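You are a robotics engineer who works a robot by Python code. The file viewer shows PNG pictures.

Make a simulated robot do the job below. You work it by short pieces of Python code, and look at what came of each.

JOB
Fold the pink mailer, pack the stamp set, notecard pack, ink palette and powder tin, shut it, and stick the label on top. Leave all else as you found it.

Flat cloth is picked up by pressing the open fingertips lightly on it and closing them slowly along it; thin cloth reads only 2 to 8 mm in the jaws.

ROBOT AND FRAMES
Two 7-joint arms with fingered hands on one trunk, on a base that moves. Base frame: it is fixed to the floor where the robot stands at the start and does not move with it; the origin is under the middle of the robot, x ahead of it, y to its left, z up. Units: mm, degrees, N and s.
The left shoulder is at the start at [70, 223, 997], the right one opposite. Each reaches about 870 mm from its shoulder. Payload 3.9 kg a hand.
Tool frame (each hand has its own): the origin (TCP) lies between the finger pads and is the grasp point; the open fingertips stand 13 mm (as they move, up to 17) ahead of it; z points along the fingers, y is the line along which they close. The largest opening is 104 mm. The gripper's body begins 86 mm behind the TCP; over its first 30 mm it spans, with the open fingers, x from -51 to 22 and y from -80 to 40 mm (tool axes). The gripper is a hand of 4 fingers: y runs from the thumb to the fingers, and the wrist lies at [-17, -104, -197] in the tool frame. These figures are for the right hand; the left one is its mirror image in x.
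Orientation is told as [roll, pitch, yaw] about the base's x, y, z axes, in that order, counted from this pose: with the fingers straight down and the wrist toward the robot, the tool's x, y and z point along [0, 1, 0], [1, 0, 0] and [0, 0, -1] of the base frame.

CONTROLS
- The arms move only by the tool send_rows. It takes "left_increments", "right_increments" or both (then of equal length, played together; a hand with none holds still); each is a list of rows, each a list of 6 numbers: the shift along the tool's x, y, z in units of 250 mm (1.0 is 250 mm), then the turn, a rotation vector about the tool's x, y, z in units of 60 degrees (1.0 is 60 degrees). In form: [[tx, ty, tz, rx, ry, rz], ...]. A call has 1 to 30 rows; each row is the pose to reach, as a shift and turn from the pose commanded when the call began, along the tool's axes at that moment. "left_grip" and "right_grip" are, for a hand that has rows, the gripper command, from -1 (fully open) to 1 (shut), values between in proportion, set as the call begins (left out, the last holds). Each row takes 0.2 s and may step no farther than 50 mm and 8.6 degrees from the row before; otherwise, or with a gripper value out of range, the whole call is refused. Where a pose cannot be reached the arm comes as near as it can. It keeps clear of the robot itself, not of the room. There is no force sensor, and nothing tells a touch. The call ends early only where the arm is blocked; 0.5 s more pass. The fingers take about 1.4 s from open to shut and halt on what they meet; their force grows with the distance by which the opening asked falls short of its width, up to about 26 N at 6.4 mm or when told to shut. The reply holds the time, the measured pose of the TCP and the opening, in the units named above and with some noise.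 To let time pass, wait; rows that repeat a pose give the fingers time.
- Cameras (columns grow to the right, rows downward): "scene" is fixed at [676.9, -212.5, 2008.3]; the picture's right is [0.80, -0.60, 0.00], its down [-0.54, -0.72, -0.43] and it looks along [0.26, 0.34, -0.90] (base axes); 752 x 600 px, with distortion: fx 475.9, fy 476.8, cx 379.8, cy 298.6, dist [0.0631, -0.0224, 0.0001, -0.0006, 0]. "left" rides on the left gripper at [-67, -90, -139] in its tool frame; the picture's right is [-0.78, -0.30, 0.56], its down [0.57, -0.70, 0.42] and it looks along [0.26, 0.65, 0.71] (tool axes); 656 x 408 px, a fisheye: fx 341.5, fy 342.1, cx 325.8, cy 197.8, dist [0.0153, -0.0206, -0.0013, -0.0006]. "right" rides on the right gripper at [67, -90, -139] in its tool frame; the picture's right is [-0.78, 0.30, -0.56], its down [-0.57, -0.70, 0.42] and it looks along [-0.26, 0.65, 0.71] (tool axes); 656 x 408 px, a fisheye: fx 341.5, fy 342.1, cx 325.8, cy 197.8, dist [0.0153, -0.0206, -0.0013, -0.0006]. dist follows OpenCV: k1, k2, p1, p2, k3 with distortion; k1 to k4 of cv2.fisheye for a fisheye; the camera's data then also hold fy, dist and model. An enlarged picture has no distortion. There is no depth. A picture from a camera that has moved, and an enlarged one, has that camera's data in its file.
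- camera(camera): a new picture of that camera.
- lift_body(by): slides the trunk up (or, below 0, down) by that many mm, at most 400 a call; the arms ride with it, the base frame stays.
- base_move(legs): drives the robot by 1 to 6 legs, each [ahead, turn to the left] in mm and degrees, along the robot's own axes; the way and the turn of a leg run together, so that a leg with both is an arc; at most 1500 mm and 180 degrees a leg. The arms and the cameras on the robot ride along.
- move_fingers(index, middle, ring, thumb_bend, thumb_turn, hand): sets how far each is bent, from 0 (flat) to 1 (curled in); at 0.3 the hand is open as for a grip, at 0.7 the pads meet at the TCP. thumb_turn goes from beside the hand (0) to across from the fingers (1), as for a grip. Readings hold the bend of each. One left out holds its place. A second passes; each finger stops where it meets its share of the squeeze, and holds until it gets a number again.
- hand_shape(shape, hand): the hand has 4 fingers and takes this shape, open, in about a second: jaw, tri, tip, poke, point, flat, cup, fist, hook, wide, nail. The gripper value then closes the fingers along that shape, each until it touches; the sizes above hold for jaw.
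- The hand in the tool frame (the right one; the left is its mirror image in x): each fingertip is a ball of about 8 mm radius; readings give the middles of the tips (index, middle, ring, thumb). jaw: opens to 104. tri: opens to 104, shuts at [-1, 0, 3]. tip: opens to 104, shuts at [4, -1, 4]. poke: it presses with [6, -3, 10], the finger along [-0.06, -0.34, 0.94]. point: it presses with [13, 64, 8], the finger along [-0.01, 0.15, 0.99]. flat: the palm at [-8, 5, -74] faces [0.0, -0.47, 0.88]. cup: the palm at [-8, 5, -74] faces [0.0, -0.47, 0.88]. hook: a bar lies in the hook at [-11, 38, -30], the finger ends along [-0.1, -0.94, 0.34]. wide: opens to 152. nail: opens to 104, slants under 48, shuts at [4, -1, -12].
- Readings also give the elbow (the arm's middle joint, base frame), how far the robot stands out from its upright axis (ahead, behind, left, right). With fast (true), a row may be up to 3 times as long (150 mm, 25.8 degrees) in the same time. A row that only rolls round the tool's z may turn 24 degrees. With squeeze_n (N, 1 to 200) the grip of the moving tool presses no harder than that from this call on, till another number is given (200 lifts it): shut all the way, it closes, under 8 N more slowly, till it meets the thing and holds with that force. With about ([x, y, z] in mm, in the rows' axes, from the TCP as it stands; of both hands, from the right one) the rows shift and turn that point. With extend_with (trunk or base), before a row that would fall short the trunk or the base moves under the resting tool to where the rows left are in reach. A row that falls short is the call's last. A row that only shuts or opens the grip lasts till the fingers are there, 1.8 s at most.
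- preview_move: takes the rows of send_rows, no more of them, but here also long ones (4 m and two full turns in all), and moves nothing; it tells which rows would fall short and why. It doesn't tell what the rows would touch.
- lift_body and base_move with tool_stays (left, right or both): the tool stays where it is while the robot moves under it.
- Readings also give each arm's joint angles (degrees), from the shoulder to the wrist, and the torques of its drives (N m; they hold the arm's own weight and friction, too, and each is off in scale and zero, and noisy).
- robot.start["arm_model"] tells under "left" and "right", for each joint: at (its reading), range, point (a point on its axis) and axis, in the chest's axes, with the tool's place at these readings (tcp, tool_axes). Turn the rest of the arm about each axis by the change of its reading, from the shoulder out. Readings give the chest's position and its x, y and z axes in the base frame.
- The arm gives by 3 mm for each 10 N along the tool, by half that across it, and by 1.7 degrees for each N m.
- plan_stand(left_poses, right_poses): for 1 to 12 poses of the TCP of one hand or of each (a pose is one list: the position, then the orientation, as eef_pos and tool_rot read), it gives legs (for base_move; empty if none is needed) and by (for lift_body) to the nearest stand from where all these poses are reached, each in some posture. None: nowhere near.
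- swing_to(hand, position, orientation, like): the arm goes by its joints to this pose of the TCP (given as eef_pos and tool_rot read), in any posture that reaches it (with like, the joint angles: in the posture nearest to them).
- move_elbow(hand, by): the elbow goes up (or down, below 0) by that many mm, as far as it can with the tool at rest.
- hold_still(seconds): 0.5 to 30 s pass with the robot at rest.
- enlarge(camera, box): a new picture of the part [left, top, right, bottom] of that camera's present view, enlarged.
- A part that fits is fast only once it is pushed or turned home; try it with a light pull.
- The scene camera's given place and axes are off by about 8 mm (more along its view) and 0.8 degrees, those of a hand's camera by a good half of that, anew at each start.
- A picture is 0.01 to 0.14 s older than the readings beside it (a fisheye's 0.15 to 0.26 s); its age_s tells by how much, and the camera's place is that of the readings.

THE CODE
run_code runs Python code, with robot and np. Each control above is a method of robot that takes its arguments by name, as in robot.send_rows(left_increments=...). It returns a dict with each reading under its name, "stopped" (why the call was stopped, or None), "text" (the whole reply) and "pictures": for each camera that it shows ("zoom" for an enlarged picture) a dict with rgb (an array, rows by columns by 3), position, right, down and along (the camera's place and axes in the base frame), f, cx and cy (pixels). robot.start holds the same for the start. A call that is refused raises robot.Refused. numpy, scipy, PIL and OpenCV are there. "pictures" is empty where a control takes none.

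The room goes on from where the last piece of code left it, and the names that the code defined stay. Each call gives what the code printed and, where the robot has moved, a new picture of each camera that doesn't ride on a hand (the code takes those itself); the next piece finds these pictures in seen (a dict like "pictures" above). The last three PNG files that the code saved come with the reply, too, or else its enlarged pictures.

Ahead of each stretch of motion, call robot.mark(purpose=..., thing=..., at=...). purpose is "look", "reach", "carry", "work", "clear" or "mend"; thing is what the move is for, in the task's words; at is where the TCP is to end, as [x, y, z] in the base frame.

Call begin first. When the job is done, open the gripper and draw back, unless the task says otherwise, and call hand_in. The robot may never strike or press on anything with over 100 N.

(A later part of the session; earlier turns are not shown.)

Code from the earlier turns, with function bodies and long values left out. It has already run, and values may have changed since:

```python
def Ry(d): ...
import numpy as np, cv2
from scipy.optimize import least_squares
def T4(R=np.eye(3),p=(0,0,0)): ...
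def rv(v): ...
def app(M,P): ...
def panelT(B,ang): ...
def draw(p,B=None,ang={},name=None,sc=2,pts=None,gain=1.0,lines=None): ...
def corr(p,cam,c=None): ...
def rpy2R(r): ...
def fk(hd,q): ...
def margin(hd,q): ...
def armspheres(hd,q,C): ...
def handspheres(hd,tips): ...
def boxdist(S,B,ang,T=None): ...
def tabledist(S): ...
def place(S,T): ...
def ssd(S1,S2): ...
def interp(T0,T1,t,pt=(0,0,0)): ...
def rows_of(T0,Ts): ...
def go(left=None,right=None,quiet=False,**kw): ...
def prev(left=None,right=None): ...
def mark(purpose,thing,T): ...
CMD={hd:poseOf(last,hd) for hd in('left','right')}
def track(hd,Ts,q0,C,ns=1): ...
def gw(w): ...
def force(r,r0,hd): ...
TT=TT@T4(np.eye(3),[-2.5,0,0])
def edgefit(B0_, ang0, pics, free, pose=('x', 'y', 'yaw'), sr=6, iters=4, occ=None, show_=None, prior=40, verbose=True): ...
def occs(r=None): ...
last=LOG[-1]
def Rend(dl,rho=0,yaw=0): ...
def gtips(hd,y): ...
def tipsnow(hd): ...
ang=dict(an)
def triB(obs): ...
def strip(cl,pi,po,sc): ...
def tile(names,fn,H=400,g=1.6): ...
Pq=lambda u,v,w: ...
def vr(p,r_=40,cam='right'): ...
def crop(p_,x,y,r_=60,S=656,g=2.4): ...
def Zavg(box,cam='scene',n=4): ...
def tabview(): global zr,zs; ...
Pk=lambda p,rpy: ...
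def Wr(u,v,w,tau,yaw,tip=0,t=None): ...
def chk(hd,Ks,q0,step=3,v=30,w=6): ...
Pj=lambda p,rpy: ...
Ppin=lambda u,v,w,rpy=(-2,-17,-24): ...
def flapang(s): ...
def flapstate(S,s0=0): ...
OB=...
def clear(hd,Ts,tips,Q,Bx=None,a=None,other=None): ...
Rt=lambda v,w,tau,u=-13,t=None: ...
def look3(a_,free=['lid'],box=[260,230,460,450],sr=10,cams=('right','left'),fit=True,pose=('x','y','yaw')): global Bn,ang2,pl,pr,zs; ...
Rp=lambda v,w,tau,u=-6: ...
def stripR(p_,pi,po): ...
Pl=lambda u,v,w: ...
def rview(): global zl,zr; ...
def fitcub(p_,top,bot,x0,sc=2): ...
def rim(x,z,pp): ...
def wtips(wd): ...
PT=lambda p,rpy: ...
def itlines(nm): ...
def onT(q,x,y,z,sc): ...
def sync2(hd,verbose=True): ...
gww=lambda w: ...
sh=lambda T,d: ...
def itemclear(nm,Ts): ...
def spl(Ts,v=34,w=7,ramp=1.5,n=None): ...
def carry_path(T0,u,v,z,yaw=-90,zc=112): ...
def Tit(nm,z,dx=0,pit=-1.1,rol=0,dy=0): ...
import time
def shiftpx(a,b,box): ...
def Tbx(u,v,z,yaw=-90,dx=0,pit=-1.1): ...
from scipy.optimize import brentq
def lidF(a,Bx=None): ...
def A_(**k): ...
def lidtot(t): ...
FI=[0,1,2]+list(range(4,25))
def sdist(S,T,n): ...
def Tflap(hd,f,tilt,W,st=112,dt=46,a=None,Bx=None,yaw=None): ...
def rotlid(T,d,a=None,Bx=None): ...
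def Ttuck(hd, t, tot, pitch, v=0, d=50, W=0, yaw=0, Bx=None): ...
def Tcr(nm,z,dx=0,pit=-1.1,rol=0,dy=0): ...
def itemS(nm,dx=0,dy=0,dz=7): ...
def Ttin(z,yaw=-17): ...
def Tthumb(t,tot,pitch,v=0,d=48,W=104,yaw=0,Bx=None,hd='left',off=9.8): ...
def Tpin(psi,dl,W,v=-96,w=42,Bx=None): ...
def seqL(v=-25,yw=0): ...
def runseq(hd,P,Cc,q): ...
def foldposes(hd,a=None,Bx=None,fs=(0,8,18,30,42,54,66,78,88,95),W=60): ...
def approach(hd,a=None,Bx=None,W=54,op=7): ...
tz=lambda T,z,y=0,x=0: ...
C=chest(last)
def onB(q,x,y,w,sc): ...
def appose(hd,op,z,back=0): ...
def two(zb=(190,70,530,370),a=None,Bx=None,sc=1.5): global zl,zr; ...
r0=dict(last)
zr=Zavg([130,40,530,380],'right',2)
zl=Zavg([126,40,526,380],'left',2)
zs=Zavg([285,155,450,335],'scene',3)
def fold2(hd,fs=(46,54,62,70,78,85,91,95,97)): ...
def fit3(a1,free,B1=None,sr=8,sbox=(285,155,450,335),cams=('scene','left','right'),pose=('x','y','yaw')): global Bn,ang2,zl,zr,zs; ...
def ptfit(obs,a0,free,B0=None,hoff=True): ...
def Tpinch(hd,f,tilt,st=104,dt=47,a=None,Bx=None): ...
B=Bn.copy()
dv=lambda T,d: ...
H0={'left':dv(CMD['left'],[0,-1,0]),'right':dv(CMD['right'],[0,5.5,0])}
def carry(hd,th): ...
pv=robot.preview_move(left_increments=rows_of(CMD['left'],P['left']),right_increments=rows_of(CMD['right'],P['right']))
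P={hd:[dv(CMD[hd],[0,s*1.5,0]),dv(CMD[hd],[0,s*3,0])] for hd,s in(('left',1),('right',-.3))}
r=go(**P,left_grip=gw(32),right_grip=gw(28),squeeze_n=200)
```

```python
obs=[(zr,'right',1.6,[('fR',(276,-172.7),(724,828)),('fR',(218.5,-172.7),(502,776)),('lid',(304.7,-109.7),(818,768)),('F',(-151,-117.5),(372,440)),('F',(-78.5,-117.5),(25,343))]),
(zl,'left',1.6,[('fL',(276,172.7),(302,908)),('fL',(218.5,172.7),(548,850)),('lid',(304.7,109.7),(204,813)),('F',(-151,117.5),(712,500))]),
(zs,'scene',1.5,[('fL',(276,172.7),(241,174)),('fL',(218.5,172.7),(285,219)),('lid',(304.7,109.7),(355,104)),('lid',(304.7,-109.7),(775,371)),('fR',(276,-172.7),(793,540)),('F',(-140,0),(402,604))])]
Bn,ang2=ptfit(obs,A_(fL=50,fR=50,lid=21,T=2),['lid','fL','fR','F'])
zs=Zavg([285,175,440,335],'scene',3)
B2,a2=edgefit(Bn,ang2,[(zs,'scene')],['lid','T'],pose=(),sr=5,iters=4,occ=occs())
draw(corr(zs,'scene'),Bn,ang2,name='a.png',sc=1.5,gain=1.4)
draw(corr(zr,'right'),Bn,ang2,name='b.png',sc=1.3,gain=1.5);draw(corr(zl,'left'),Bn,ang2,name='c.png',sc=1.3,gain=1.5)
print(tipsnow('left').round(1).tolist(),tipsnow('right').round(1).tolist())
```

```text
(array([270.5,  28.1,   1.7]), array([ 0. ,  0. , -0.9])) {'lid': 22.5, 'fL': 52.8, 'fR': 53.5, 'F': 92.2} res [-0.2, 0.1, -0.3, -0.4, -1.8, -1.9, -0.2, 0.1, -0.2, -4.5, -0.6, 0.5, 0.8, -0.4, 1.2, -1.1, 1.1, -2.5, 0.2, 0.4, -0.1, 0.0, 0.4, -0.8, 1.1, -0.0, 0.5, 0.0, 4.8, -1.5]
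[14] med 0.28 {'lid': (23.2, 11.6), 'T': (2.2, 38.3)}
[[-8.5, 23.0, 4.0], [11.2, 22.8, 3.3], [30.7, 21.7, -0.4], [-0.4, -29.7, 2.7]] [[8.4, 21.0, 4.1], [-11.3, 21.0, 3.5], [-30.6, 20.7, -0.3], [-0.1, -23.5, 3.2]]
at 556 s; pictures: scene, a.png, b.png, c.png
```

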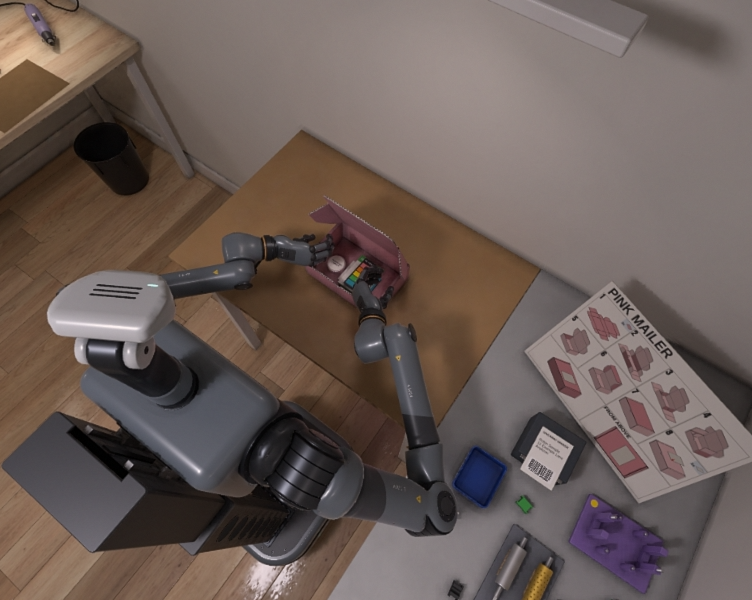

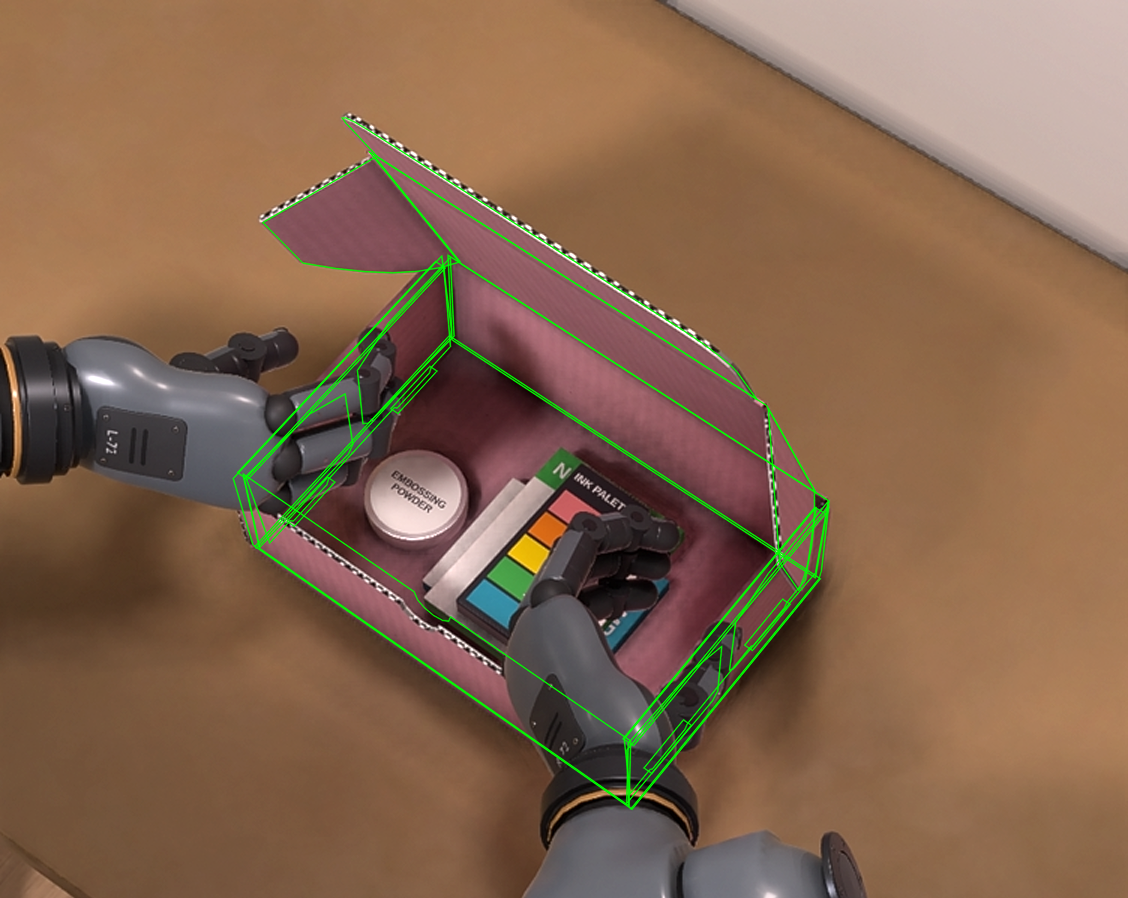

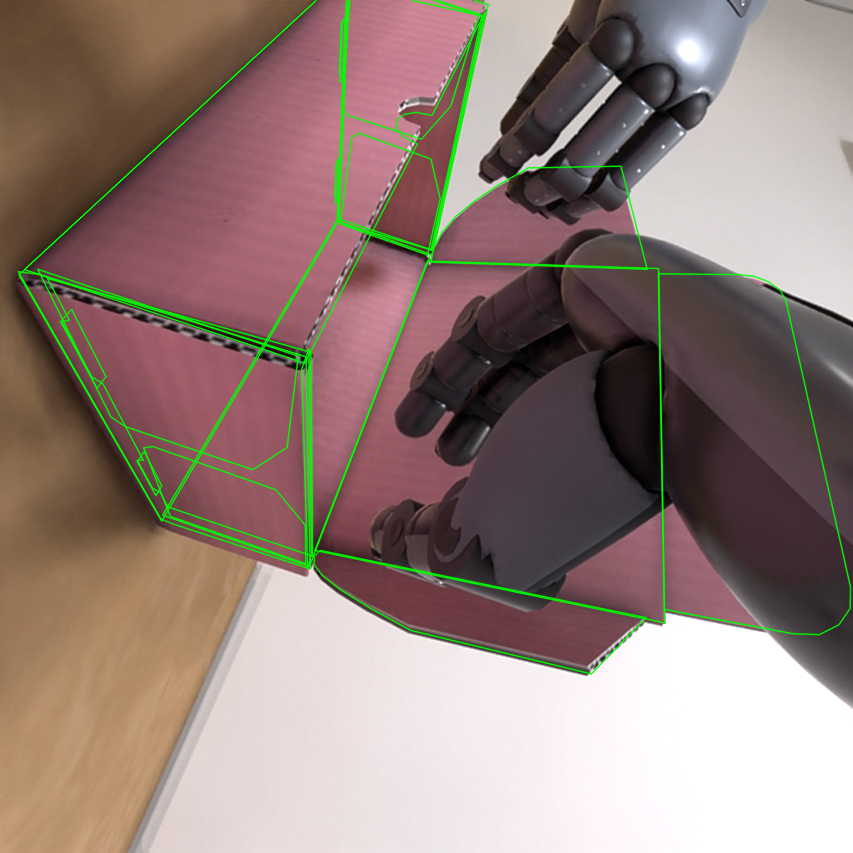

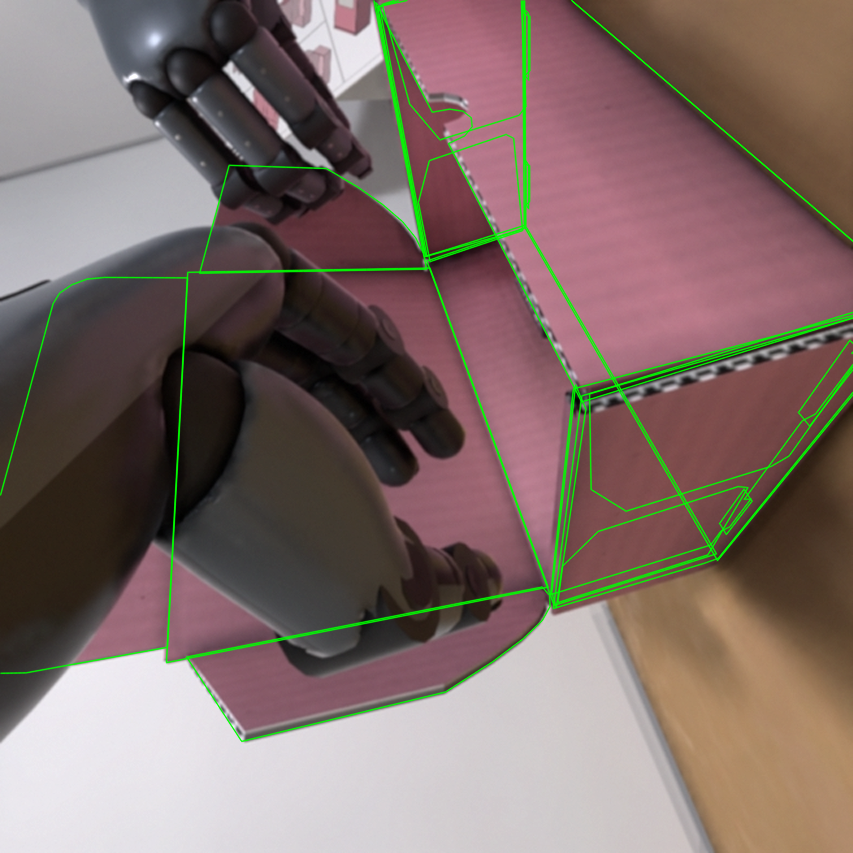

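```python
B=Bn.copy();Bi=np.linalg.inv(B);ang.update(lid=22.5,fL=53,fR=53.5,F=87,T=2)
def Rc(hd,psi,dl,rho):
    R=Rend(dl,rho,psi)
    if hd=='right': return R
    M=np.diag([1,-1,1.]);return M@R@np.diag([-1,1,1.])
def Tc_(hd,f,tot,psi,dl,rho,W,st=112,dt=47,off=10.5,T=52,Bx=None):
    sg=1 if hd=='left' else -1;a=A_(lid=lidtot(tot),fL=f,fR=f,T=T);L=lidF(a,Bx);c,s=np.cos(np.radians(f)),np.sin(np.radians(f))
    tips=gtips(hd,W/2+8.5);R=Rc(hd,psi,dl,rho);p=np.array([-(dt*s-off*c),sg*(109.7+dt*c+off*s),st]);return L@T4(R,p-R@tips[3]),a,tips
def solveW(hd,psi,dl,rho,gap=1.5,**k):
    def g(W):
        T,a,tips=Tc_(hd,94,108,psi,dl,rho,W,**k);S=place(handspheres(hd,tips)[FI],T);X=app(np.linalg.inv(lidF(a)),S[:,:3]);m=np.abs(X[:,1])<112
        return (X[m,0]-S[m,3]-1.5).min()-gap if m.any() else 50
    return brentq(g,10,104)
for psi in (22,30,38):
  for dl in (35,50,65):
    for rho in (-15,0,15):
        try: W=solveW('right',psi,dl,rho)
        except Exception as e: continue
        o=[];dm=(99,)
        for hd in('right','left'):
            Ts=[Tc_(hd,f,tot,psi,dl,rho,W)[0] for f,tot in ((53,108),(75,106),(94,106),(94,122),(94,137))]
            q0=last[hd+'_joint angles'];Q,E=track(hd,spl([CMD[hd],dv(Ts[0],[-60,(1 if hd=='left' else -1)*50,10]),Ts[0]])+Ts,q0,C);o.append((round(min(margin(hd,q) for q in Q[-5:])),round(E[-5:].max()),Q[-1].round().astype(int).tolist()))
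        for f,tot in ((53,108),(94,106),(94,137)):
            T,a,tips=Tc_('right',f,tot,psi,dl,rho,W);S=place(handspheres('right',tips),T);D=boxdist(S,B,a)
            D['fR'][[3,31]]=99;D['lid'][FI]=99
            dm=min(dm,min((round(D[n].min()),n,int(D[n].argmin()),f) for n in D))
        X=app(np.linalg.inv(lidF(a)),S[:3,:3]).round().astype(int).tolist()
        if min(o[0][0],o[1][0])>8: print(psi,dl,rho,'W',round(W),dm,X,o)
```

```text
22 35 15 W 59 (11, 'T', 10, 94) [[11, -73, 135], [20, -82, 118], [31, -94, 103]] [(35, 0, [11, 37, -28, 92, -48, 37, 96]), (27, 0, [9, 52, -12, 100, 137, -49, -70])]
22 50 15 W 61 (12, 'T', 9, 94) [[11, -67, 130], [22, -79, 117], [34, -95, 106]] [(15, 0, [6, 36, -25, 101, -72, 25, 108]), (29, 0, [2, 54, -11, 115, 116, -32, -60])]
30 35 0 W 55 (15, 'fR', 30, 53) [[11, -75, 119], [17, -85, 102], [25, -99, 86]] [(13, 0, [12, 37, -25, 93, -66, 36, 121]), (40, 0, [9, 53, -13, 104, 122, -44, -48])]
30 35 15 W 68 (10, 'T', 10, 94) [[11, -60, 137], [22, -67, 120], [35, -78, 105]] [(36, 0, [17, 41, -32, 91, -51, 40, 100]), (30, 0, [15, 56, -17, 99, 134, -52, -68])]
30 50 15 W 72 (11, 'T', 9, 94) [[11, -52, 132], [24, -63, 118], [39, -77, 107]] [(23, 0, [13, 42, -29, 100, -73, 28, 112]), (30, 0, [7, 58, -15, 114, 116, -35, -59])]
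30 65 15 W 81 (6, 'fR', 30, 94) [[15, -42, 125], [30, -55, 116], [46, -71, 110]] [(9, 0, [16, 47, -31, 109, -113, 20, 149]), (19, 0, [4, 61, -23, 125, 73, -18, -30])]
38 35 0 W 63 (14, 'fR', 30, 94) [[11, -61, 119], [18, -71, 102], [28, -84, 86]] [(17, 0, [18, 40, -29, 91, -68, 40, 124]), (40, 0, [15, 55, -17, 104, 120, -48, -47])]
38 35 15 W 81 (9, 'T', 0, 94) [[11, -42, 140], [23, -48, 123], [38, -57, 107]] [(38, 0, [24, 43, -36, 88, -55, 44, 105]), (33, 0, [21, 57, -22, 99, 131, -55, -65])]
38 50 15 W 88 (7, 'fR', 30, 94) [[11, -32, 134], [26, -41, 121], [43, -53, 109]] [(29, 0, [20, 45, -33, 98, -75, 32, 116]), (30, 0, [13, 60, -20, 114, 113, -39, -58])]
38 65 15 W 99 (0, 'fR', 30, 94) [[14, -19, 127], [31, -31, 118], [50, -45, 111]] [(18, 0, [21, 48, -34, 107, -110, 25, 144]), (19, 0, [9, 62, -25, 125, 77, -24, -35])]
at 556 s; pictures: none, as the robot has not moved
```

```python
CP=dict(psi=30,dl=35,rho=10);CW=solveW('right',30,35,10,st=110);print(CW)
def Ttp(t,tot,pitch,v=15,d=50,Bx=None):
    Bx=B if Bx is None else Bx;a=A_(lid=lidtot(tot),T=t);p=app(panelT(Bx,a)['T'],[304.7+d,v,-.8]);R=Bx[:3,:3]@Ry(-(90-pitch))@rpy2R([0,0,0])
    return T4(R,p-R@np.array([0,-.5,3.])),a
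TK0=Ttp(2,108.5,69.5)[0]
HR=tz(Tc_('right',53,108.5,W=CW,st=110,**CP)[0],-70)
m1=dv(interp(CMD['left'],TK0,.22),[-52,12,8]);m2=dv(interp(CMD['left'],TK0,.68),[-72,5,62])
TL=spl([CMD['left'],m1,m2,tz(TK0,-50,-6),tz(TK0,-32)],v=34,w=7.4);n=len(TL)
mr=dv(interp(CMD['right'],HR,.3),[-45,-62,-8]);mr2=dv(interp(CMD['right'],HR,.7),[-22,-42,0])
TR=spl([CMD['right'],mr,mr2,HR],n=n);print(n,app(Bi,HR[:3,3]).round(),np.round([app(Bi,T[:3,3]) for T in TL[::2]]).tolist())
QL,E=track('left',TL,last['left_joint angles'],C);print(np.round(QL[::2]).astype(int).tolist(),E.max(0));QR,E=track('right',TR,last['right_joint angles'],C);print(QR[-1].round(),E.max(0))
SRs=[np.vstack([place(handspheres('right',gtips('right',40)),T),armspheres('right',q,C)[3:]]) for T,q in zip(TR,QR)]
clear('left',TL,gtips('left',30),QL,other=SRs);clear('right',TR,gtips('right',40),QR);prev(left=TL,right=TR)
KP=[(2,108.5,66),(10,107.5,56),(20,106,46),(30,104.5,38),(41,103,30),(52,101.5,23),(63,100,17),(74,98.5,12),(85,97.5,9),(93,97,7),(98,97,6)]
TF=[Ttp(*k) for k in KP];Q,E=track('left',[TK0]+[x[0] for x in TF],QL[-1],C);print(np.round(Q[::2]).astype(int).tolist(),E.max())
for (T,a),q in list(zip(TF,Q[1:]))[::2]:
    S=np.vstack([place(handspheres('left',gtips('left',9.7)),T),armspheres('left',q,C)[3:]]);D=boxdist(S,B,a);D['T'][:4]=99;DR=boxdist(SRs[-1],B,a)
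    print(a['T'],sorted((round(D[n].min()),n,int(D[n].argmin())) for n in D)[:3],round(ssd(S,SRs[-1])),min((round(DR[n].min()),n) for n in DR))
```

```text
62.60414100221998
15 [  62. -174.  230.] [[-27.0, 100.0, 111.0], [-62.0, 95.0, 142.0], [-66.0, 86.0, 182.0], [-67.0, 69.0, 231.0], [-67.0, 51.0, 272.0], [-58.0, 35.0, 293.0], [-29.0, 20.0, 308.0], [5.0, 15.0, 297.0]]
[[-9, 48, -26, 129, 27, -20, -59], [-18, 36, -22, 138, 17, -31, -49], [-16, 24, -23, 143, 7, -45, -37], [-13, -10, -26, 144, -6, -66, -45], [-4, -18, -30, 143, -22, -77, -31], [7, -18, -29, 137, -29, -86, -11], [20, -18, -24, 128, -31, -94, 6], [24, -15, -20, 121, -27, -92, 13]] 9.365215852995405
[ 44.  58. -49.  74. -33.  52. 134.] 0.027549032581115712
left box 25 ('T', 14, 3) table 83 clutter 465 other 83 jm 0
right box 3 ('fR', 3, 24) table 89 clutter 132 other 999 jm 10
left hand would fall short: row 7, 8, 9, 10, 11, 12, 13 (row 7: joint 4 at its end (1 is at the shoulder); short by 22.0 mm and 6.0 degrees; another posture of the arm reaches the last pose; with extend_with the robot looks for a place from which the rows are in reach)
[[21, -13, -21, 119, -26, -87, 15], [9, -8, -28, 124, -32, -69, 21], [-5, -3, -32, 122, -50, -39, 37], [-13, -4, -22, 113, -103, -14, 92], [-4, 16, -28, 106, -117, -34, 122], [0, 20, -30, 100, -123, -42, 131]] 0.009019920715103132
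2 [(2, 'T', 31), (42, 'lid', 3), (80, 'fL', 2)] 146 (59, 'lid')
20 [(3, 'T', 31), (41, 'lid', 3), (81, 'fL', 2)] 150 (53, 'lid')
41 [(2, 'T', 31), (41, 'lid', 3), (80, 'fL', 2)] 151 (47, 'lid')
63 [(1, 'T', 31), (41, 'lid', 0), (78, 'fL', 2)] 152 (42, 'lid')
85 [(-1, 'T', 31), (39, 'lid', 0), (62, 'F', 61)] 151 (38, 'lid')
98 [(-3, 'T', 31), (38, 'lid', 0), (50, 'F', 61)] 152 (38, 'lid')
at 556 s; pictures: scene
```

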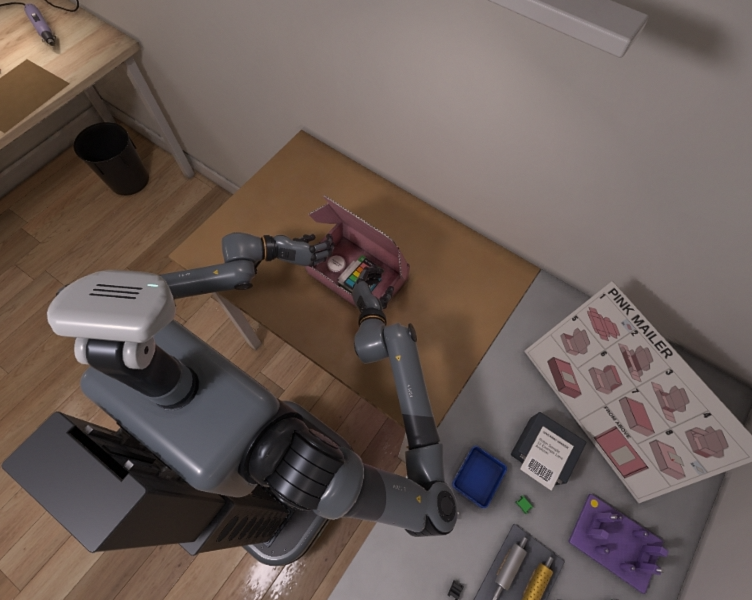

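```python
from scipy.optimize import minimize
def shoulder(hd): return app(C,fk(hd,last[hd+'_joint angles'])[1][1])
def optpath(hd,Ta,Tb,tips,a=None,Bx=None,nm=2,clr=14,wmin=312,wmax=615,other=None,x0=None,ends=(1,1),tab=15,N=16,maxiter=25):
    a=ang if a is None else a;Bx=B if Bx is None else Bx;HS=handspheres(hd,tips);PT_=panelT(Bx,a);Sh=shoulder(hd);wr=np.array([17 if hd=='left' else -17,-104,-197.])
    ts=np.linspace(0,1,N);base=[interp(Ta,Tb,t) for t in ts];bas=np.array([np.sin(np.pi*(k+1)*ts) for k in range(nm)]).T
    def mk(x):
        D=bas@x.reshape(nm,6);return [T4(rv(d[3:]*.4)@T[:3,:3],T[:3,3]+TT[:3,:3]@d[:3]) for T,d in zip(base,D)]
    def dmin(T):
        S=place(HS,T);D=boxdist(S,Bx,a,PT_);return min(D[n].min() for n in D),S
    c0,c1=dmin(Ta)[0],dmin(Tb)[0]
    def res(x):
        Ts=mk(x);o=list(x*.012)
        for t,T in zip(ts[1:-1],Ts[1:-1]):
            d,S=dmin(T);need=min(clr,c0+t*clr*5,c1+(1-t)*clr*5);w=np.linalg.norm(app(T,wr)-Sh)
            o+=[max(0,need-d),max(0,wmin-w)*.5,max(0,w-wmax)*.5,max(0,tab-tabledist(S).min()),0 if other is None else max(0,25-ssd(S,other))]
        return np.array(o)
    s=least_squares(res,np.zeros(nm*6) if x0 is None else np.array(x0,float),diff_step=None,x_scale=20,max_nfev=maxiter);print(hd,'cost',round(s.cost,2),s.x.round())
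    return mk(s.x)
t0=time.time()
PL=optpath('left',CMD['left'],tz(TK0,-36),gtips('left',30),x0=[-40,20,30,0,30,0, 0,0,-15,0,0,0],clr=16)
PR=optpath('right',CMD['right'],HR,gtips('right',40),x0=[-40,-55,0,0,0,0, -15,-15,0,0,0,0],clr=14);print(time.time()-t0)
TL=spl(PL,v=34,w=7.4);TR=spl(PR,v=34,w=7.4);n=max(len(TL),len(TR));TL=spl(PL,n=n);TR=spl(PR,n=n)
print(n,np.round([app(Bi,T[:3,3]) for T in TL[::2]]).tolist())
QL,E=track('left',TL,last['left_joint angles'],C);print(np.round(QL[::2]).astype(int).tolist(),E.max(0));QR,E=track('right',TR,last['right_joint angles'],C);print(QR[-1].round(),E.max(0))
SRs=[np.vstack([place(handspheres('right',gtips('right',40)),T),armspheres('right',q,C)[3:]]) for T,q in zip(TR,QR)]
clear('left',TL,gtips('left',30),QL,other=SRs);clear('right',TR,gtips('right',40),QR);prev(left=TL,right=TR)
```

```text
left cost 0.62 [-55.  -0.  27.  -3.  63.  -2.   2.  -3. -19.   8.  15. -12.]
right cost 0.4 [-44. -48.  10.   6.  -1.  -3. -25. -21. -10.   1.  -4.  -6.]
24.46761393547058
17 [[-23.0, 99.0, 110.0], [-36.0, 88.0, 127.0], [-49.0, 78.0, 151.0], [-59.0, 67.0, 185.0], [-63.0, 59.0, 222.0], [-60.0, 51.0, 255.0], [-50.0, 42.0, 282.0], [-25.0, 29.0, 299.0], [4.0, 15.0, 301.0]]
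[[-7, 51, -27, 128, 29, -21, -59], [-2, 49, -26, 134, 32, -42, -47], [6, 46, -25, 137, 33, -62, -32], [14, 41, -26, 139, 31, -79, -16], [20, 36, -27, 140, 26, -91, -1], [25, 30, -28, 139, 18, -99, 12], [29, 26, -30, 138, 10, -103, 23], [32, 22, -31, 133, 2, -103, 35], [33, 19, -31, 127, -3, -99, 42]] 0.000685869773538078
[ 43.  56. -45.  73. -37.  53. 136.] 0.02951898470500005
left box 15 ('T', 10, 23) table 88 clutter 554 other 80 jm 4
right box 14 ('fR', 3, 2) table 88 clutter 127 other 999 jm 9
every row is in reach
at 556 s; pictures: scene
```

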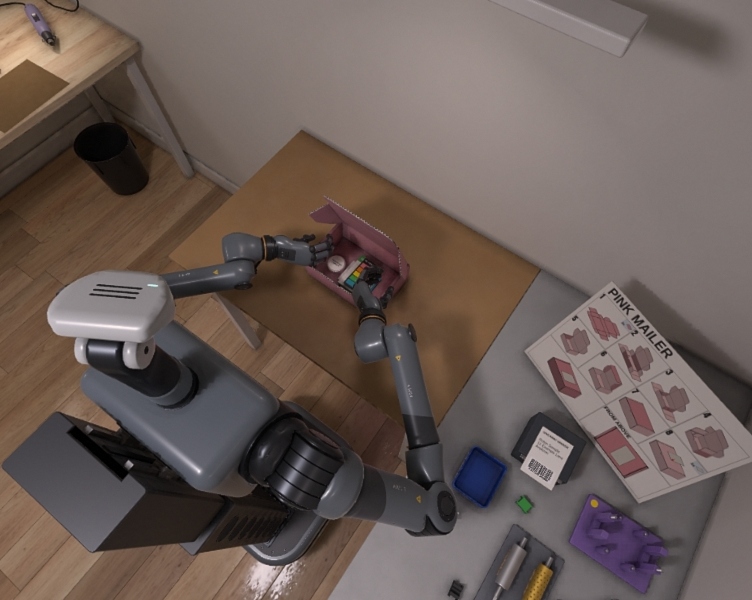

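```python
mark('mend','pink mailer tuck flap',TK0)
r=go(left=TL,right=TR,left_grip=gw(42),right_grip=gw(CW))
fit3(ang,['lid','T'],sbox=(285,165,450,335),cams=('scene','left'),pose=())
TF=[Ttp(*k) for k in KP];Q,E=track('left',[TK0]+[x[0] for x in TF],last['left_joint angles'],C);print(np.round(Q[::2]).astype(int).tolist(),E.max())
prev(left=spl([CMD['left'],TK0])+[x[0] for x in TF])
```

```text
t 559.7 stopped None chest [495.1, 104.2, 1206.8]
left table [275.3  42.7 304.1] [  0.3 -20.6  -0.9] err(table) [ 0.5 -0.4  1.6] rot [-0.1  0.3  0. ] w 40.1
   q [34.6, 21.3, -32.4, 126.8, -1.1, -98.8, 44.6] tau [11.99, 1.41, 4.78, 6.16, -1.0, 0.81, 0.05] 
   tips [[-8.8, 29.7, 4.5], [10.9, 27.9, 3.7], [32.0, 29.4, -0.5], [-0.1, -29.9, 3.1]] [0.54, 0.54, 0.54, 0.55, 1.0]
right table [ 329.7 -147.   229.9] [ 43.1 -22.9  38. ] err(table) [-0.3  0.2 -1.6] rot [ 0.1  0.2 -0. ] w 61.4
   q [40.2, 52.4, -38.9, 71.5, -43.6, 56.0, 138.3] tau [21.09, 10.11, 12.07, 2.8, 1.27, -0.24, -0.04] 
   tips [[10.1, 39.1, 3.8], [-11.0, 39.0, 4.6], [-33.5, 38.3, 0.3], [-0.4, -40.3, 2.9]] [0.46, 0.46, 0.46, 0.47, 0.99]
[0, 54] med 1.14 {'lid': (20.9, 0.5), 'T': (6.4, 1.8)}
(array([270.5,  28.1,   1.7]), array([ 0. ,  0. , -0.9]))
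[[31, 22, -34, 124, -3, -92, 46], [23, 26, -39, 127, -18, -79, 52], [13, 30, -43, 124, -45, -59, 68], [8, 31, -43, 115, -75, -49, 93], [9, 33, -44, 105, -94, -53, 114], [11, 33, -46, 99, -102, -58, 123]] 2.382635893367093e-05
every row is in reach
at 560 s; pictures: scene, a.png, b.png, c.png
```

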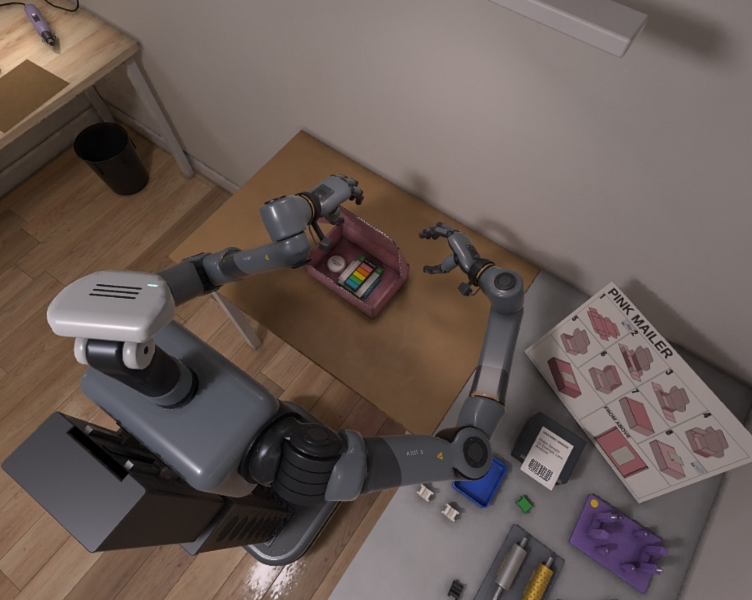

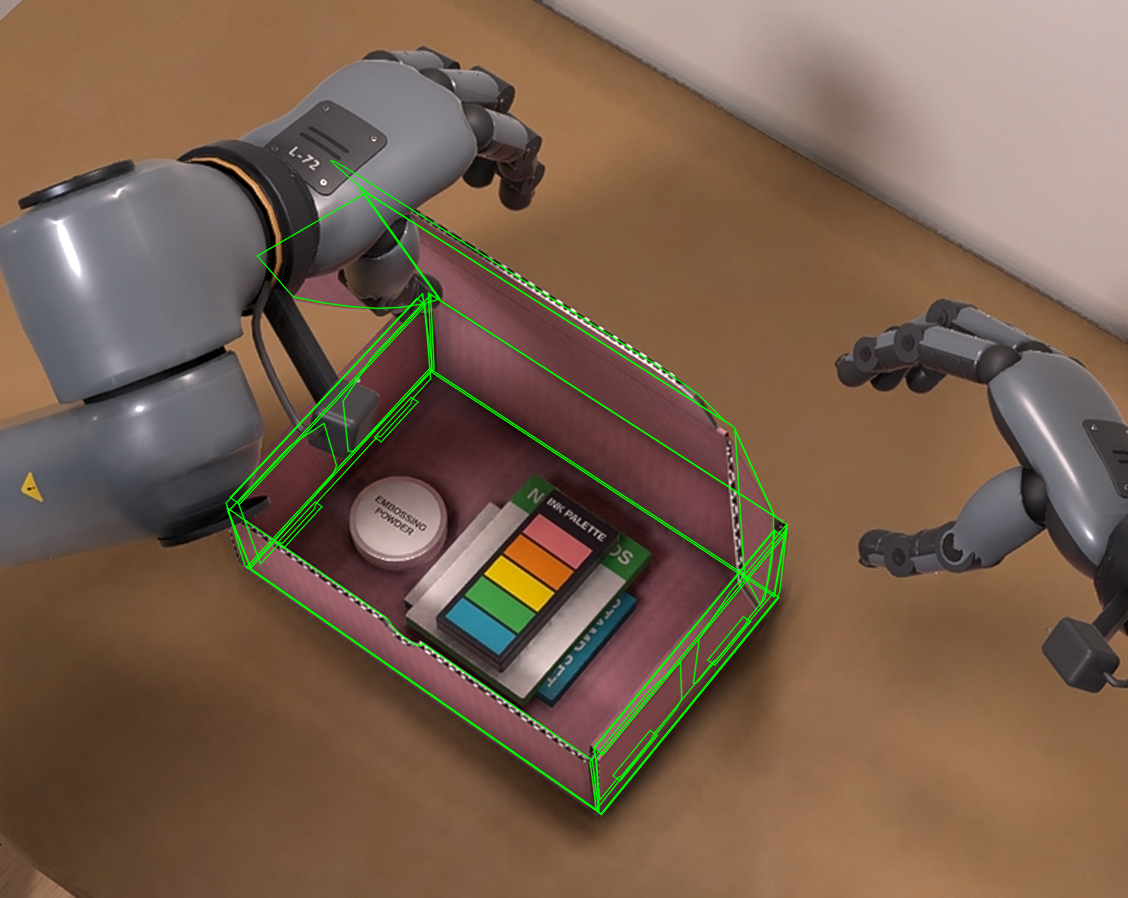

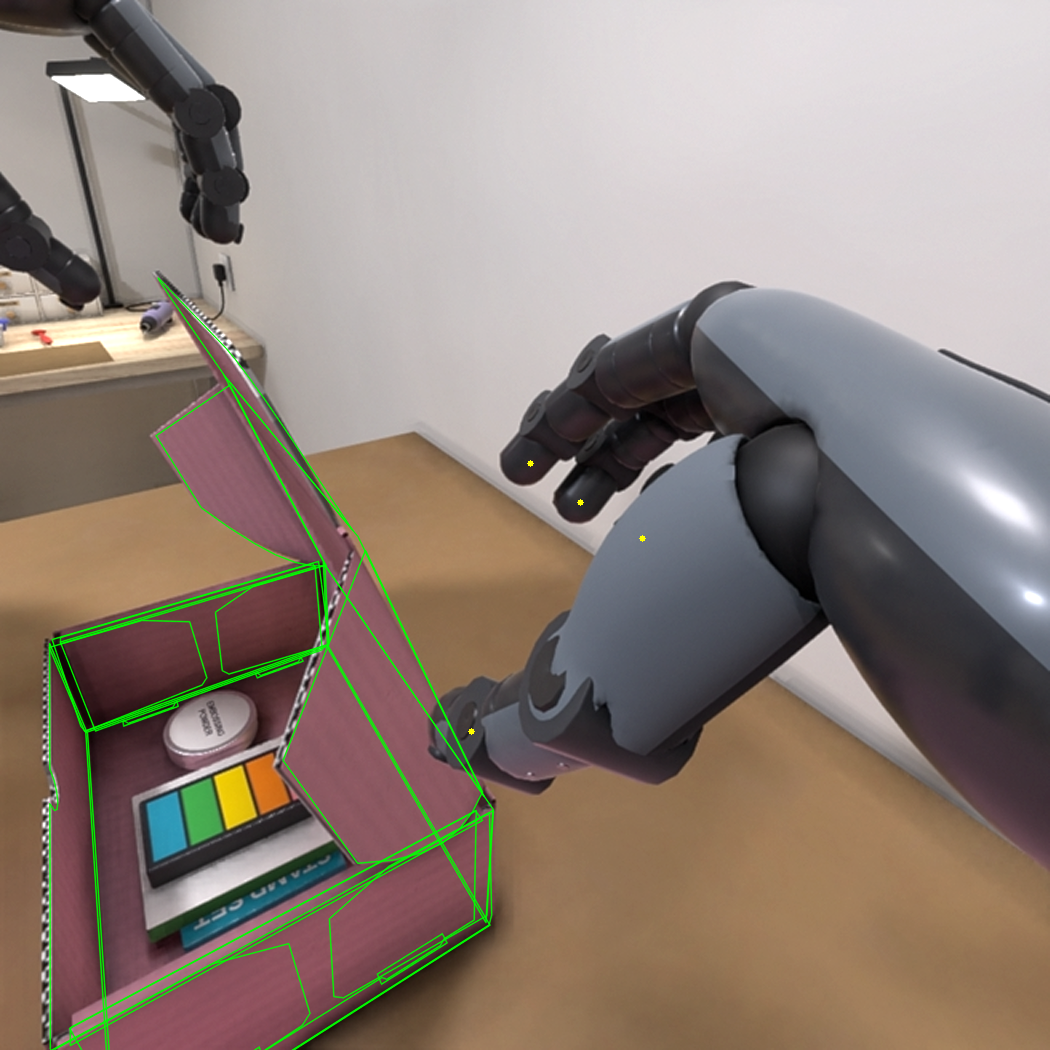

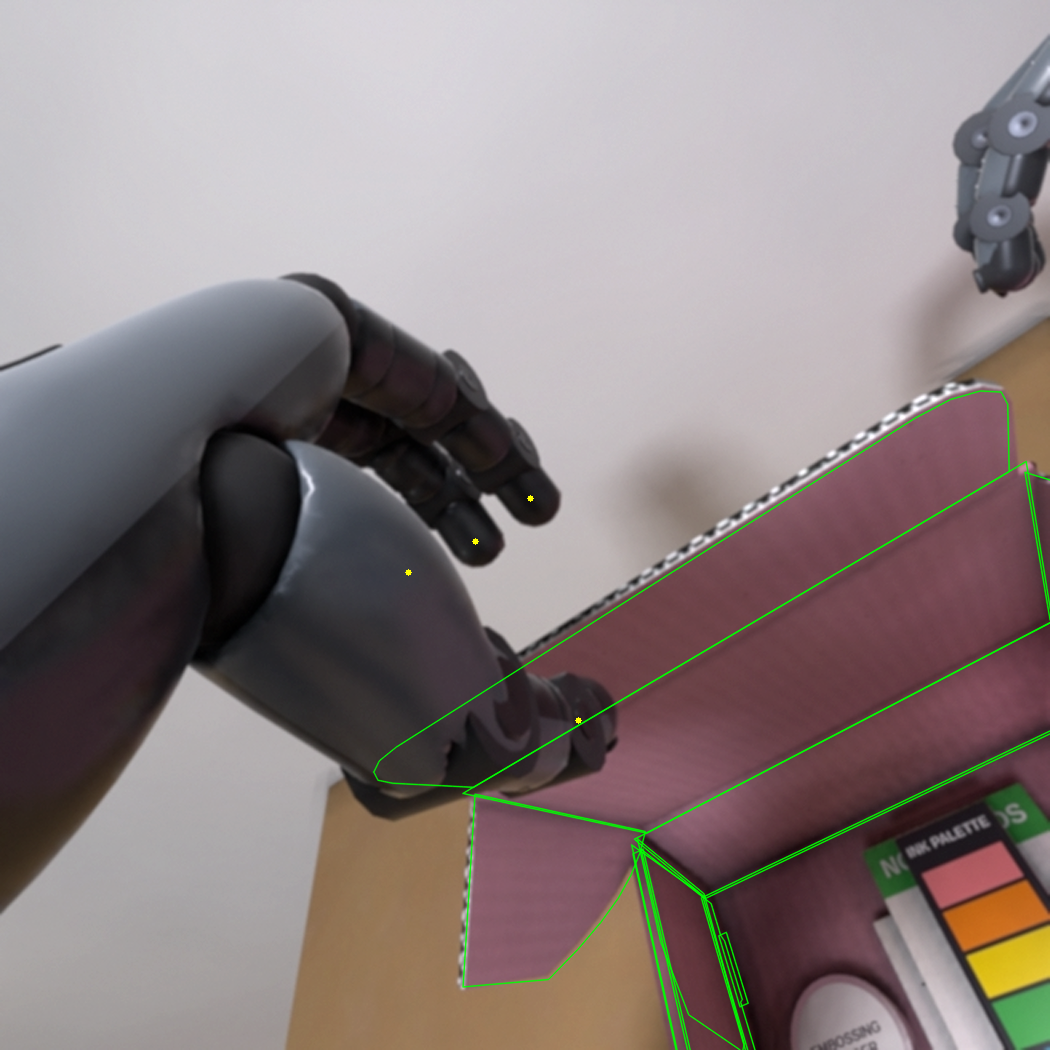

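```python
TK0=Ttp(2.5,108.3,69.2,d=49.5)[0]
mark('reach','pink mailer tuck flap',TK0)
r=go(left=spl([CMD['left'],TK0],n=4),left_grip=gw(24),quiet=True)
r=go(left=[TK0]*3,left_grip=1,squeeze_n=12)
print(tipsnow('left').round(1).tolist())
def side(a=None,Bx=None,box=(130,20,400,400),name='b.png',sc=1.6):
    global zr
    zr=Zavg(list(box),'right',2);draw(corr(zr,'right'),B if Bx is None else Bx,ang if a is None else a,name=name,sc=sc,gain=1.4)
side()
```

```text
t 562.9 stopped None chest [495.1, 104.2, 1206.8]
left table [288.4  43.9 267.8] [  0.  -20.8  -1. ] err(table) [ 0.6  1.  -0.6] rot [-0.  -0.   0.1] w 0.0
   q [30.6, 22.3, -34.0, 124.2, -3.2, -92.0, 45.7] tau [12.5, 1.15, 5.55, 6.41, -1.13, 0.72, 0.18] 
   tips [[-7.3, 3.9, 3.4], [11.2, 4.2, 2.7], [29.6, 4.3, 0.9], [0.3, -11.6, 3.1]] [0.71, 0.71, 0.71, 0.68, 1.0]
[[-7.0, 3.4, 2.8], [10.4, 4.2, 3.1], [30.4, 4.4, 1.0], [0.0, -11.1, 2.7]]
at 563 s; pictures: scene, b.png
```

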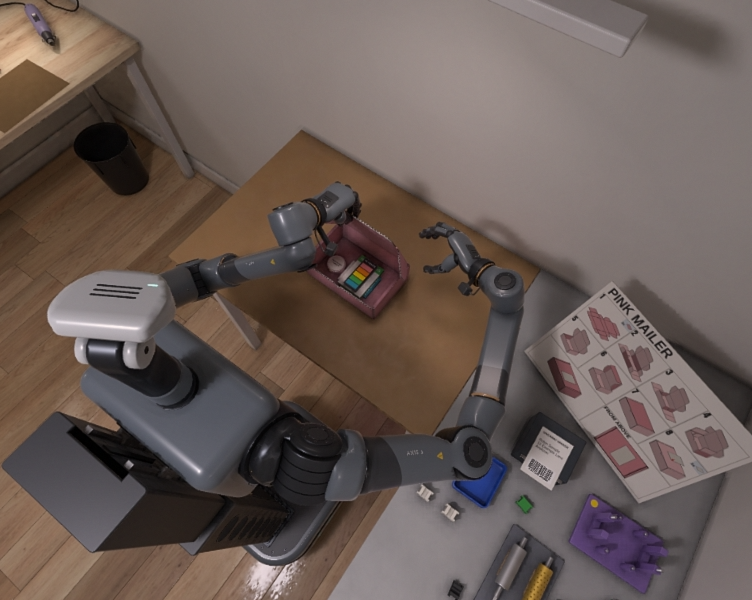

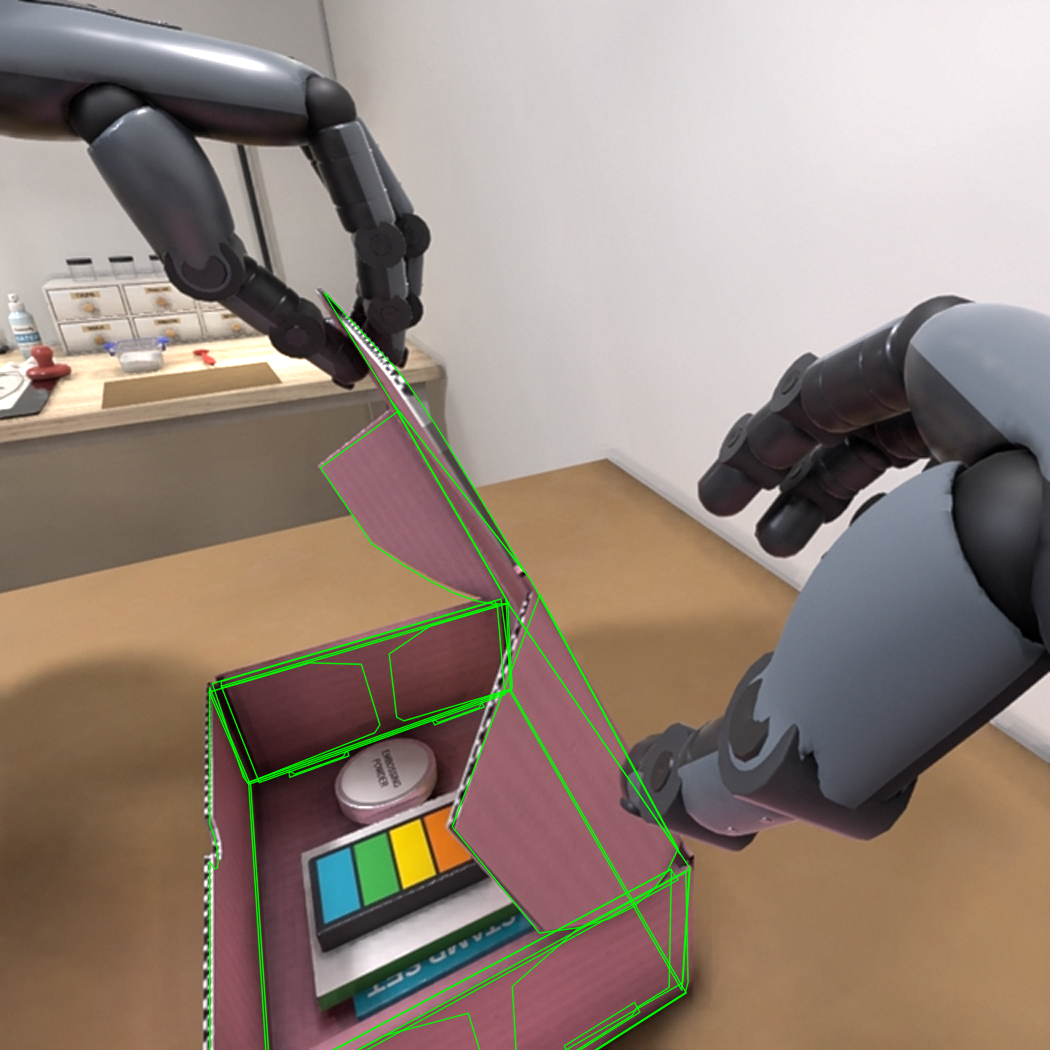

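```python
def Ttp(t,tot,pitch,v=15,d=49.5,Bx=None,y=-3.5):
    Bx=B if Bx is None else Bx;a=A_(lid=lidtot(tot),T=t);p=app(panelT(Bx,a)['T'],[304.7+d,v,-.8]);R=Bx[:3,:3]@Ry(-(90-pitch))@rpy2R([0,0,0])
    return T4(R,p-R@np.array([0,y,3.])),a
KP=[(5,108.5,62),(11,107.8,54),(19,106.5,46),(29,105,38),(40,103.5,30),(51,102,23),(62,100.5,17),(73,99,12),(84,98,9),(93,97.3,7),(98,97,6)]
TF=[Ttp(*k)[0] for k in KP]
mark('work','pink mailer tuck flap',TF[-1])
r=go(left=TF)
a_=A_(lid=lidtot(97),T=98);side(a_)
zs=Zavg([285,165,450,335],'scene',2);draw(corr(zs,'scene'),B,a_,name='a.png',sc=1.4,gain=1.4)
```

```text
t 565.5 stopped None chest [494.0, 104.7, 1206.5]
left table [281.   40.9 218.8] [  2.9 -84.3  -4. ] err(table) [-4.1 -2.   2. ] rot [-0.3 -0.1  0.3] w 0.0
   q [13.3, 34.6, -48.5, 98.3, -101.1, -60.0, 123.6] tau [7.76, 1.93, 3.84, 4.31, 0.83, 0.16, 0.08] 
   tips [[-7.5, 4.4, 4.1], [10.8, 5.1, 3.9], [29.6, 5.0, 0.1], [-0.1, -10.2, 1.8]] [0.71, 0.71, 0.71, 0.68, 1.0]
at 565 s; pictures: scene, b.png, a.png
```

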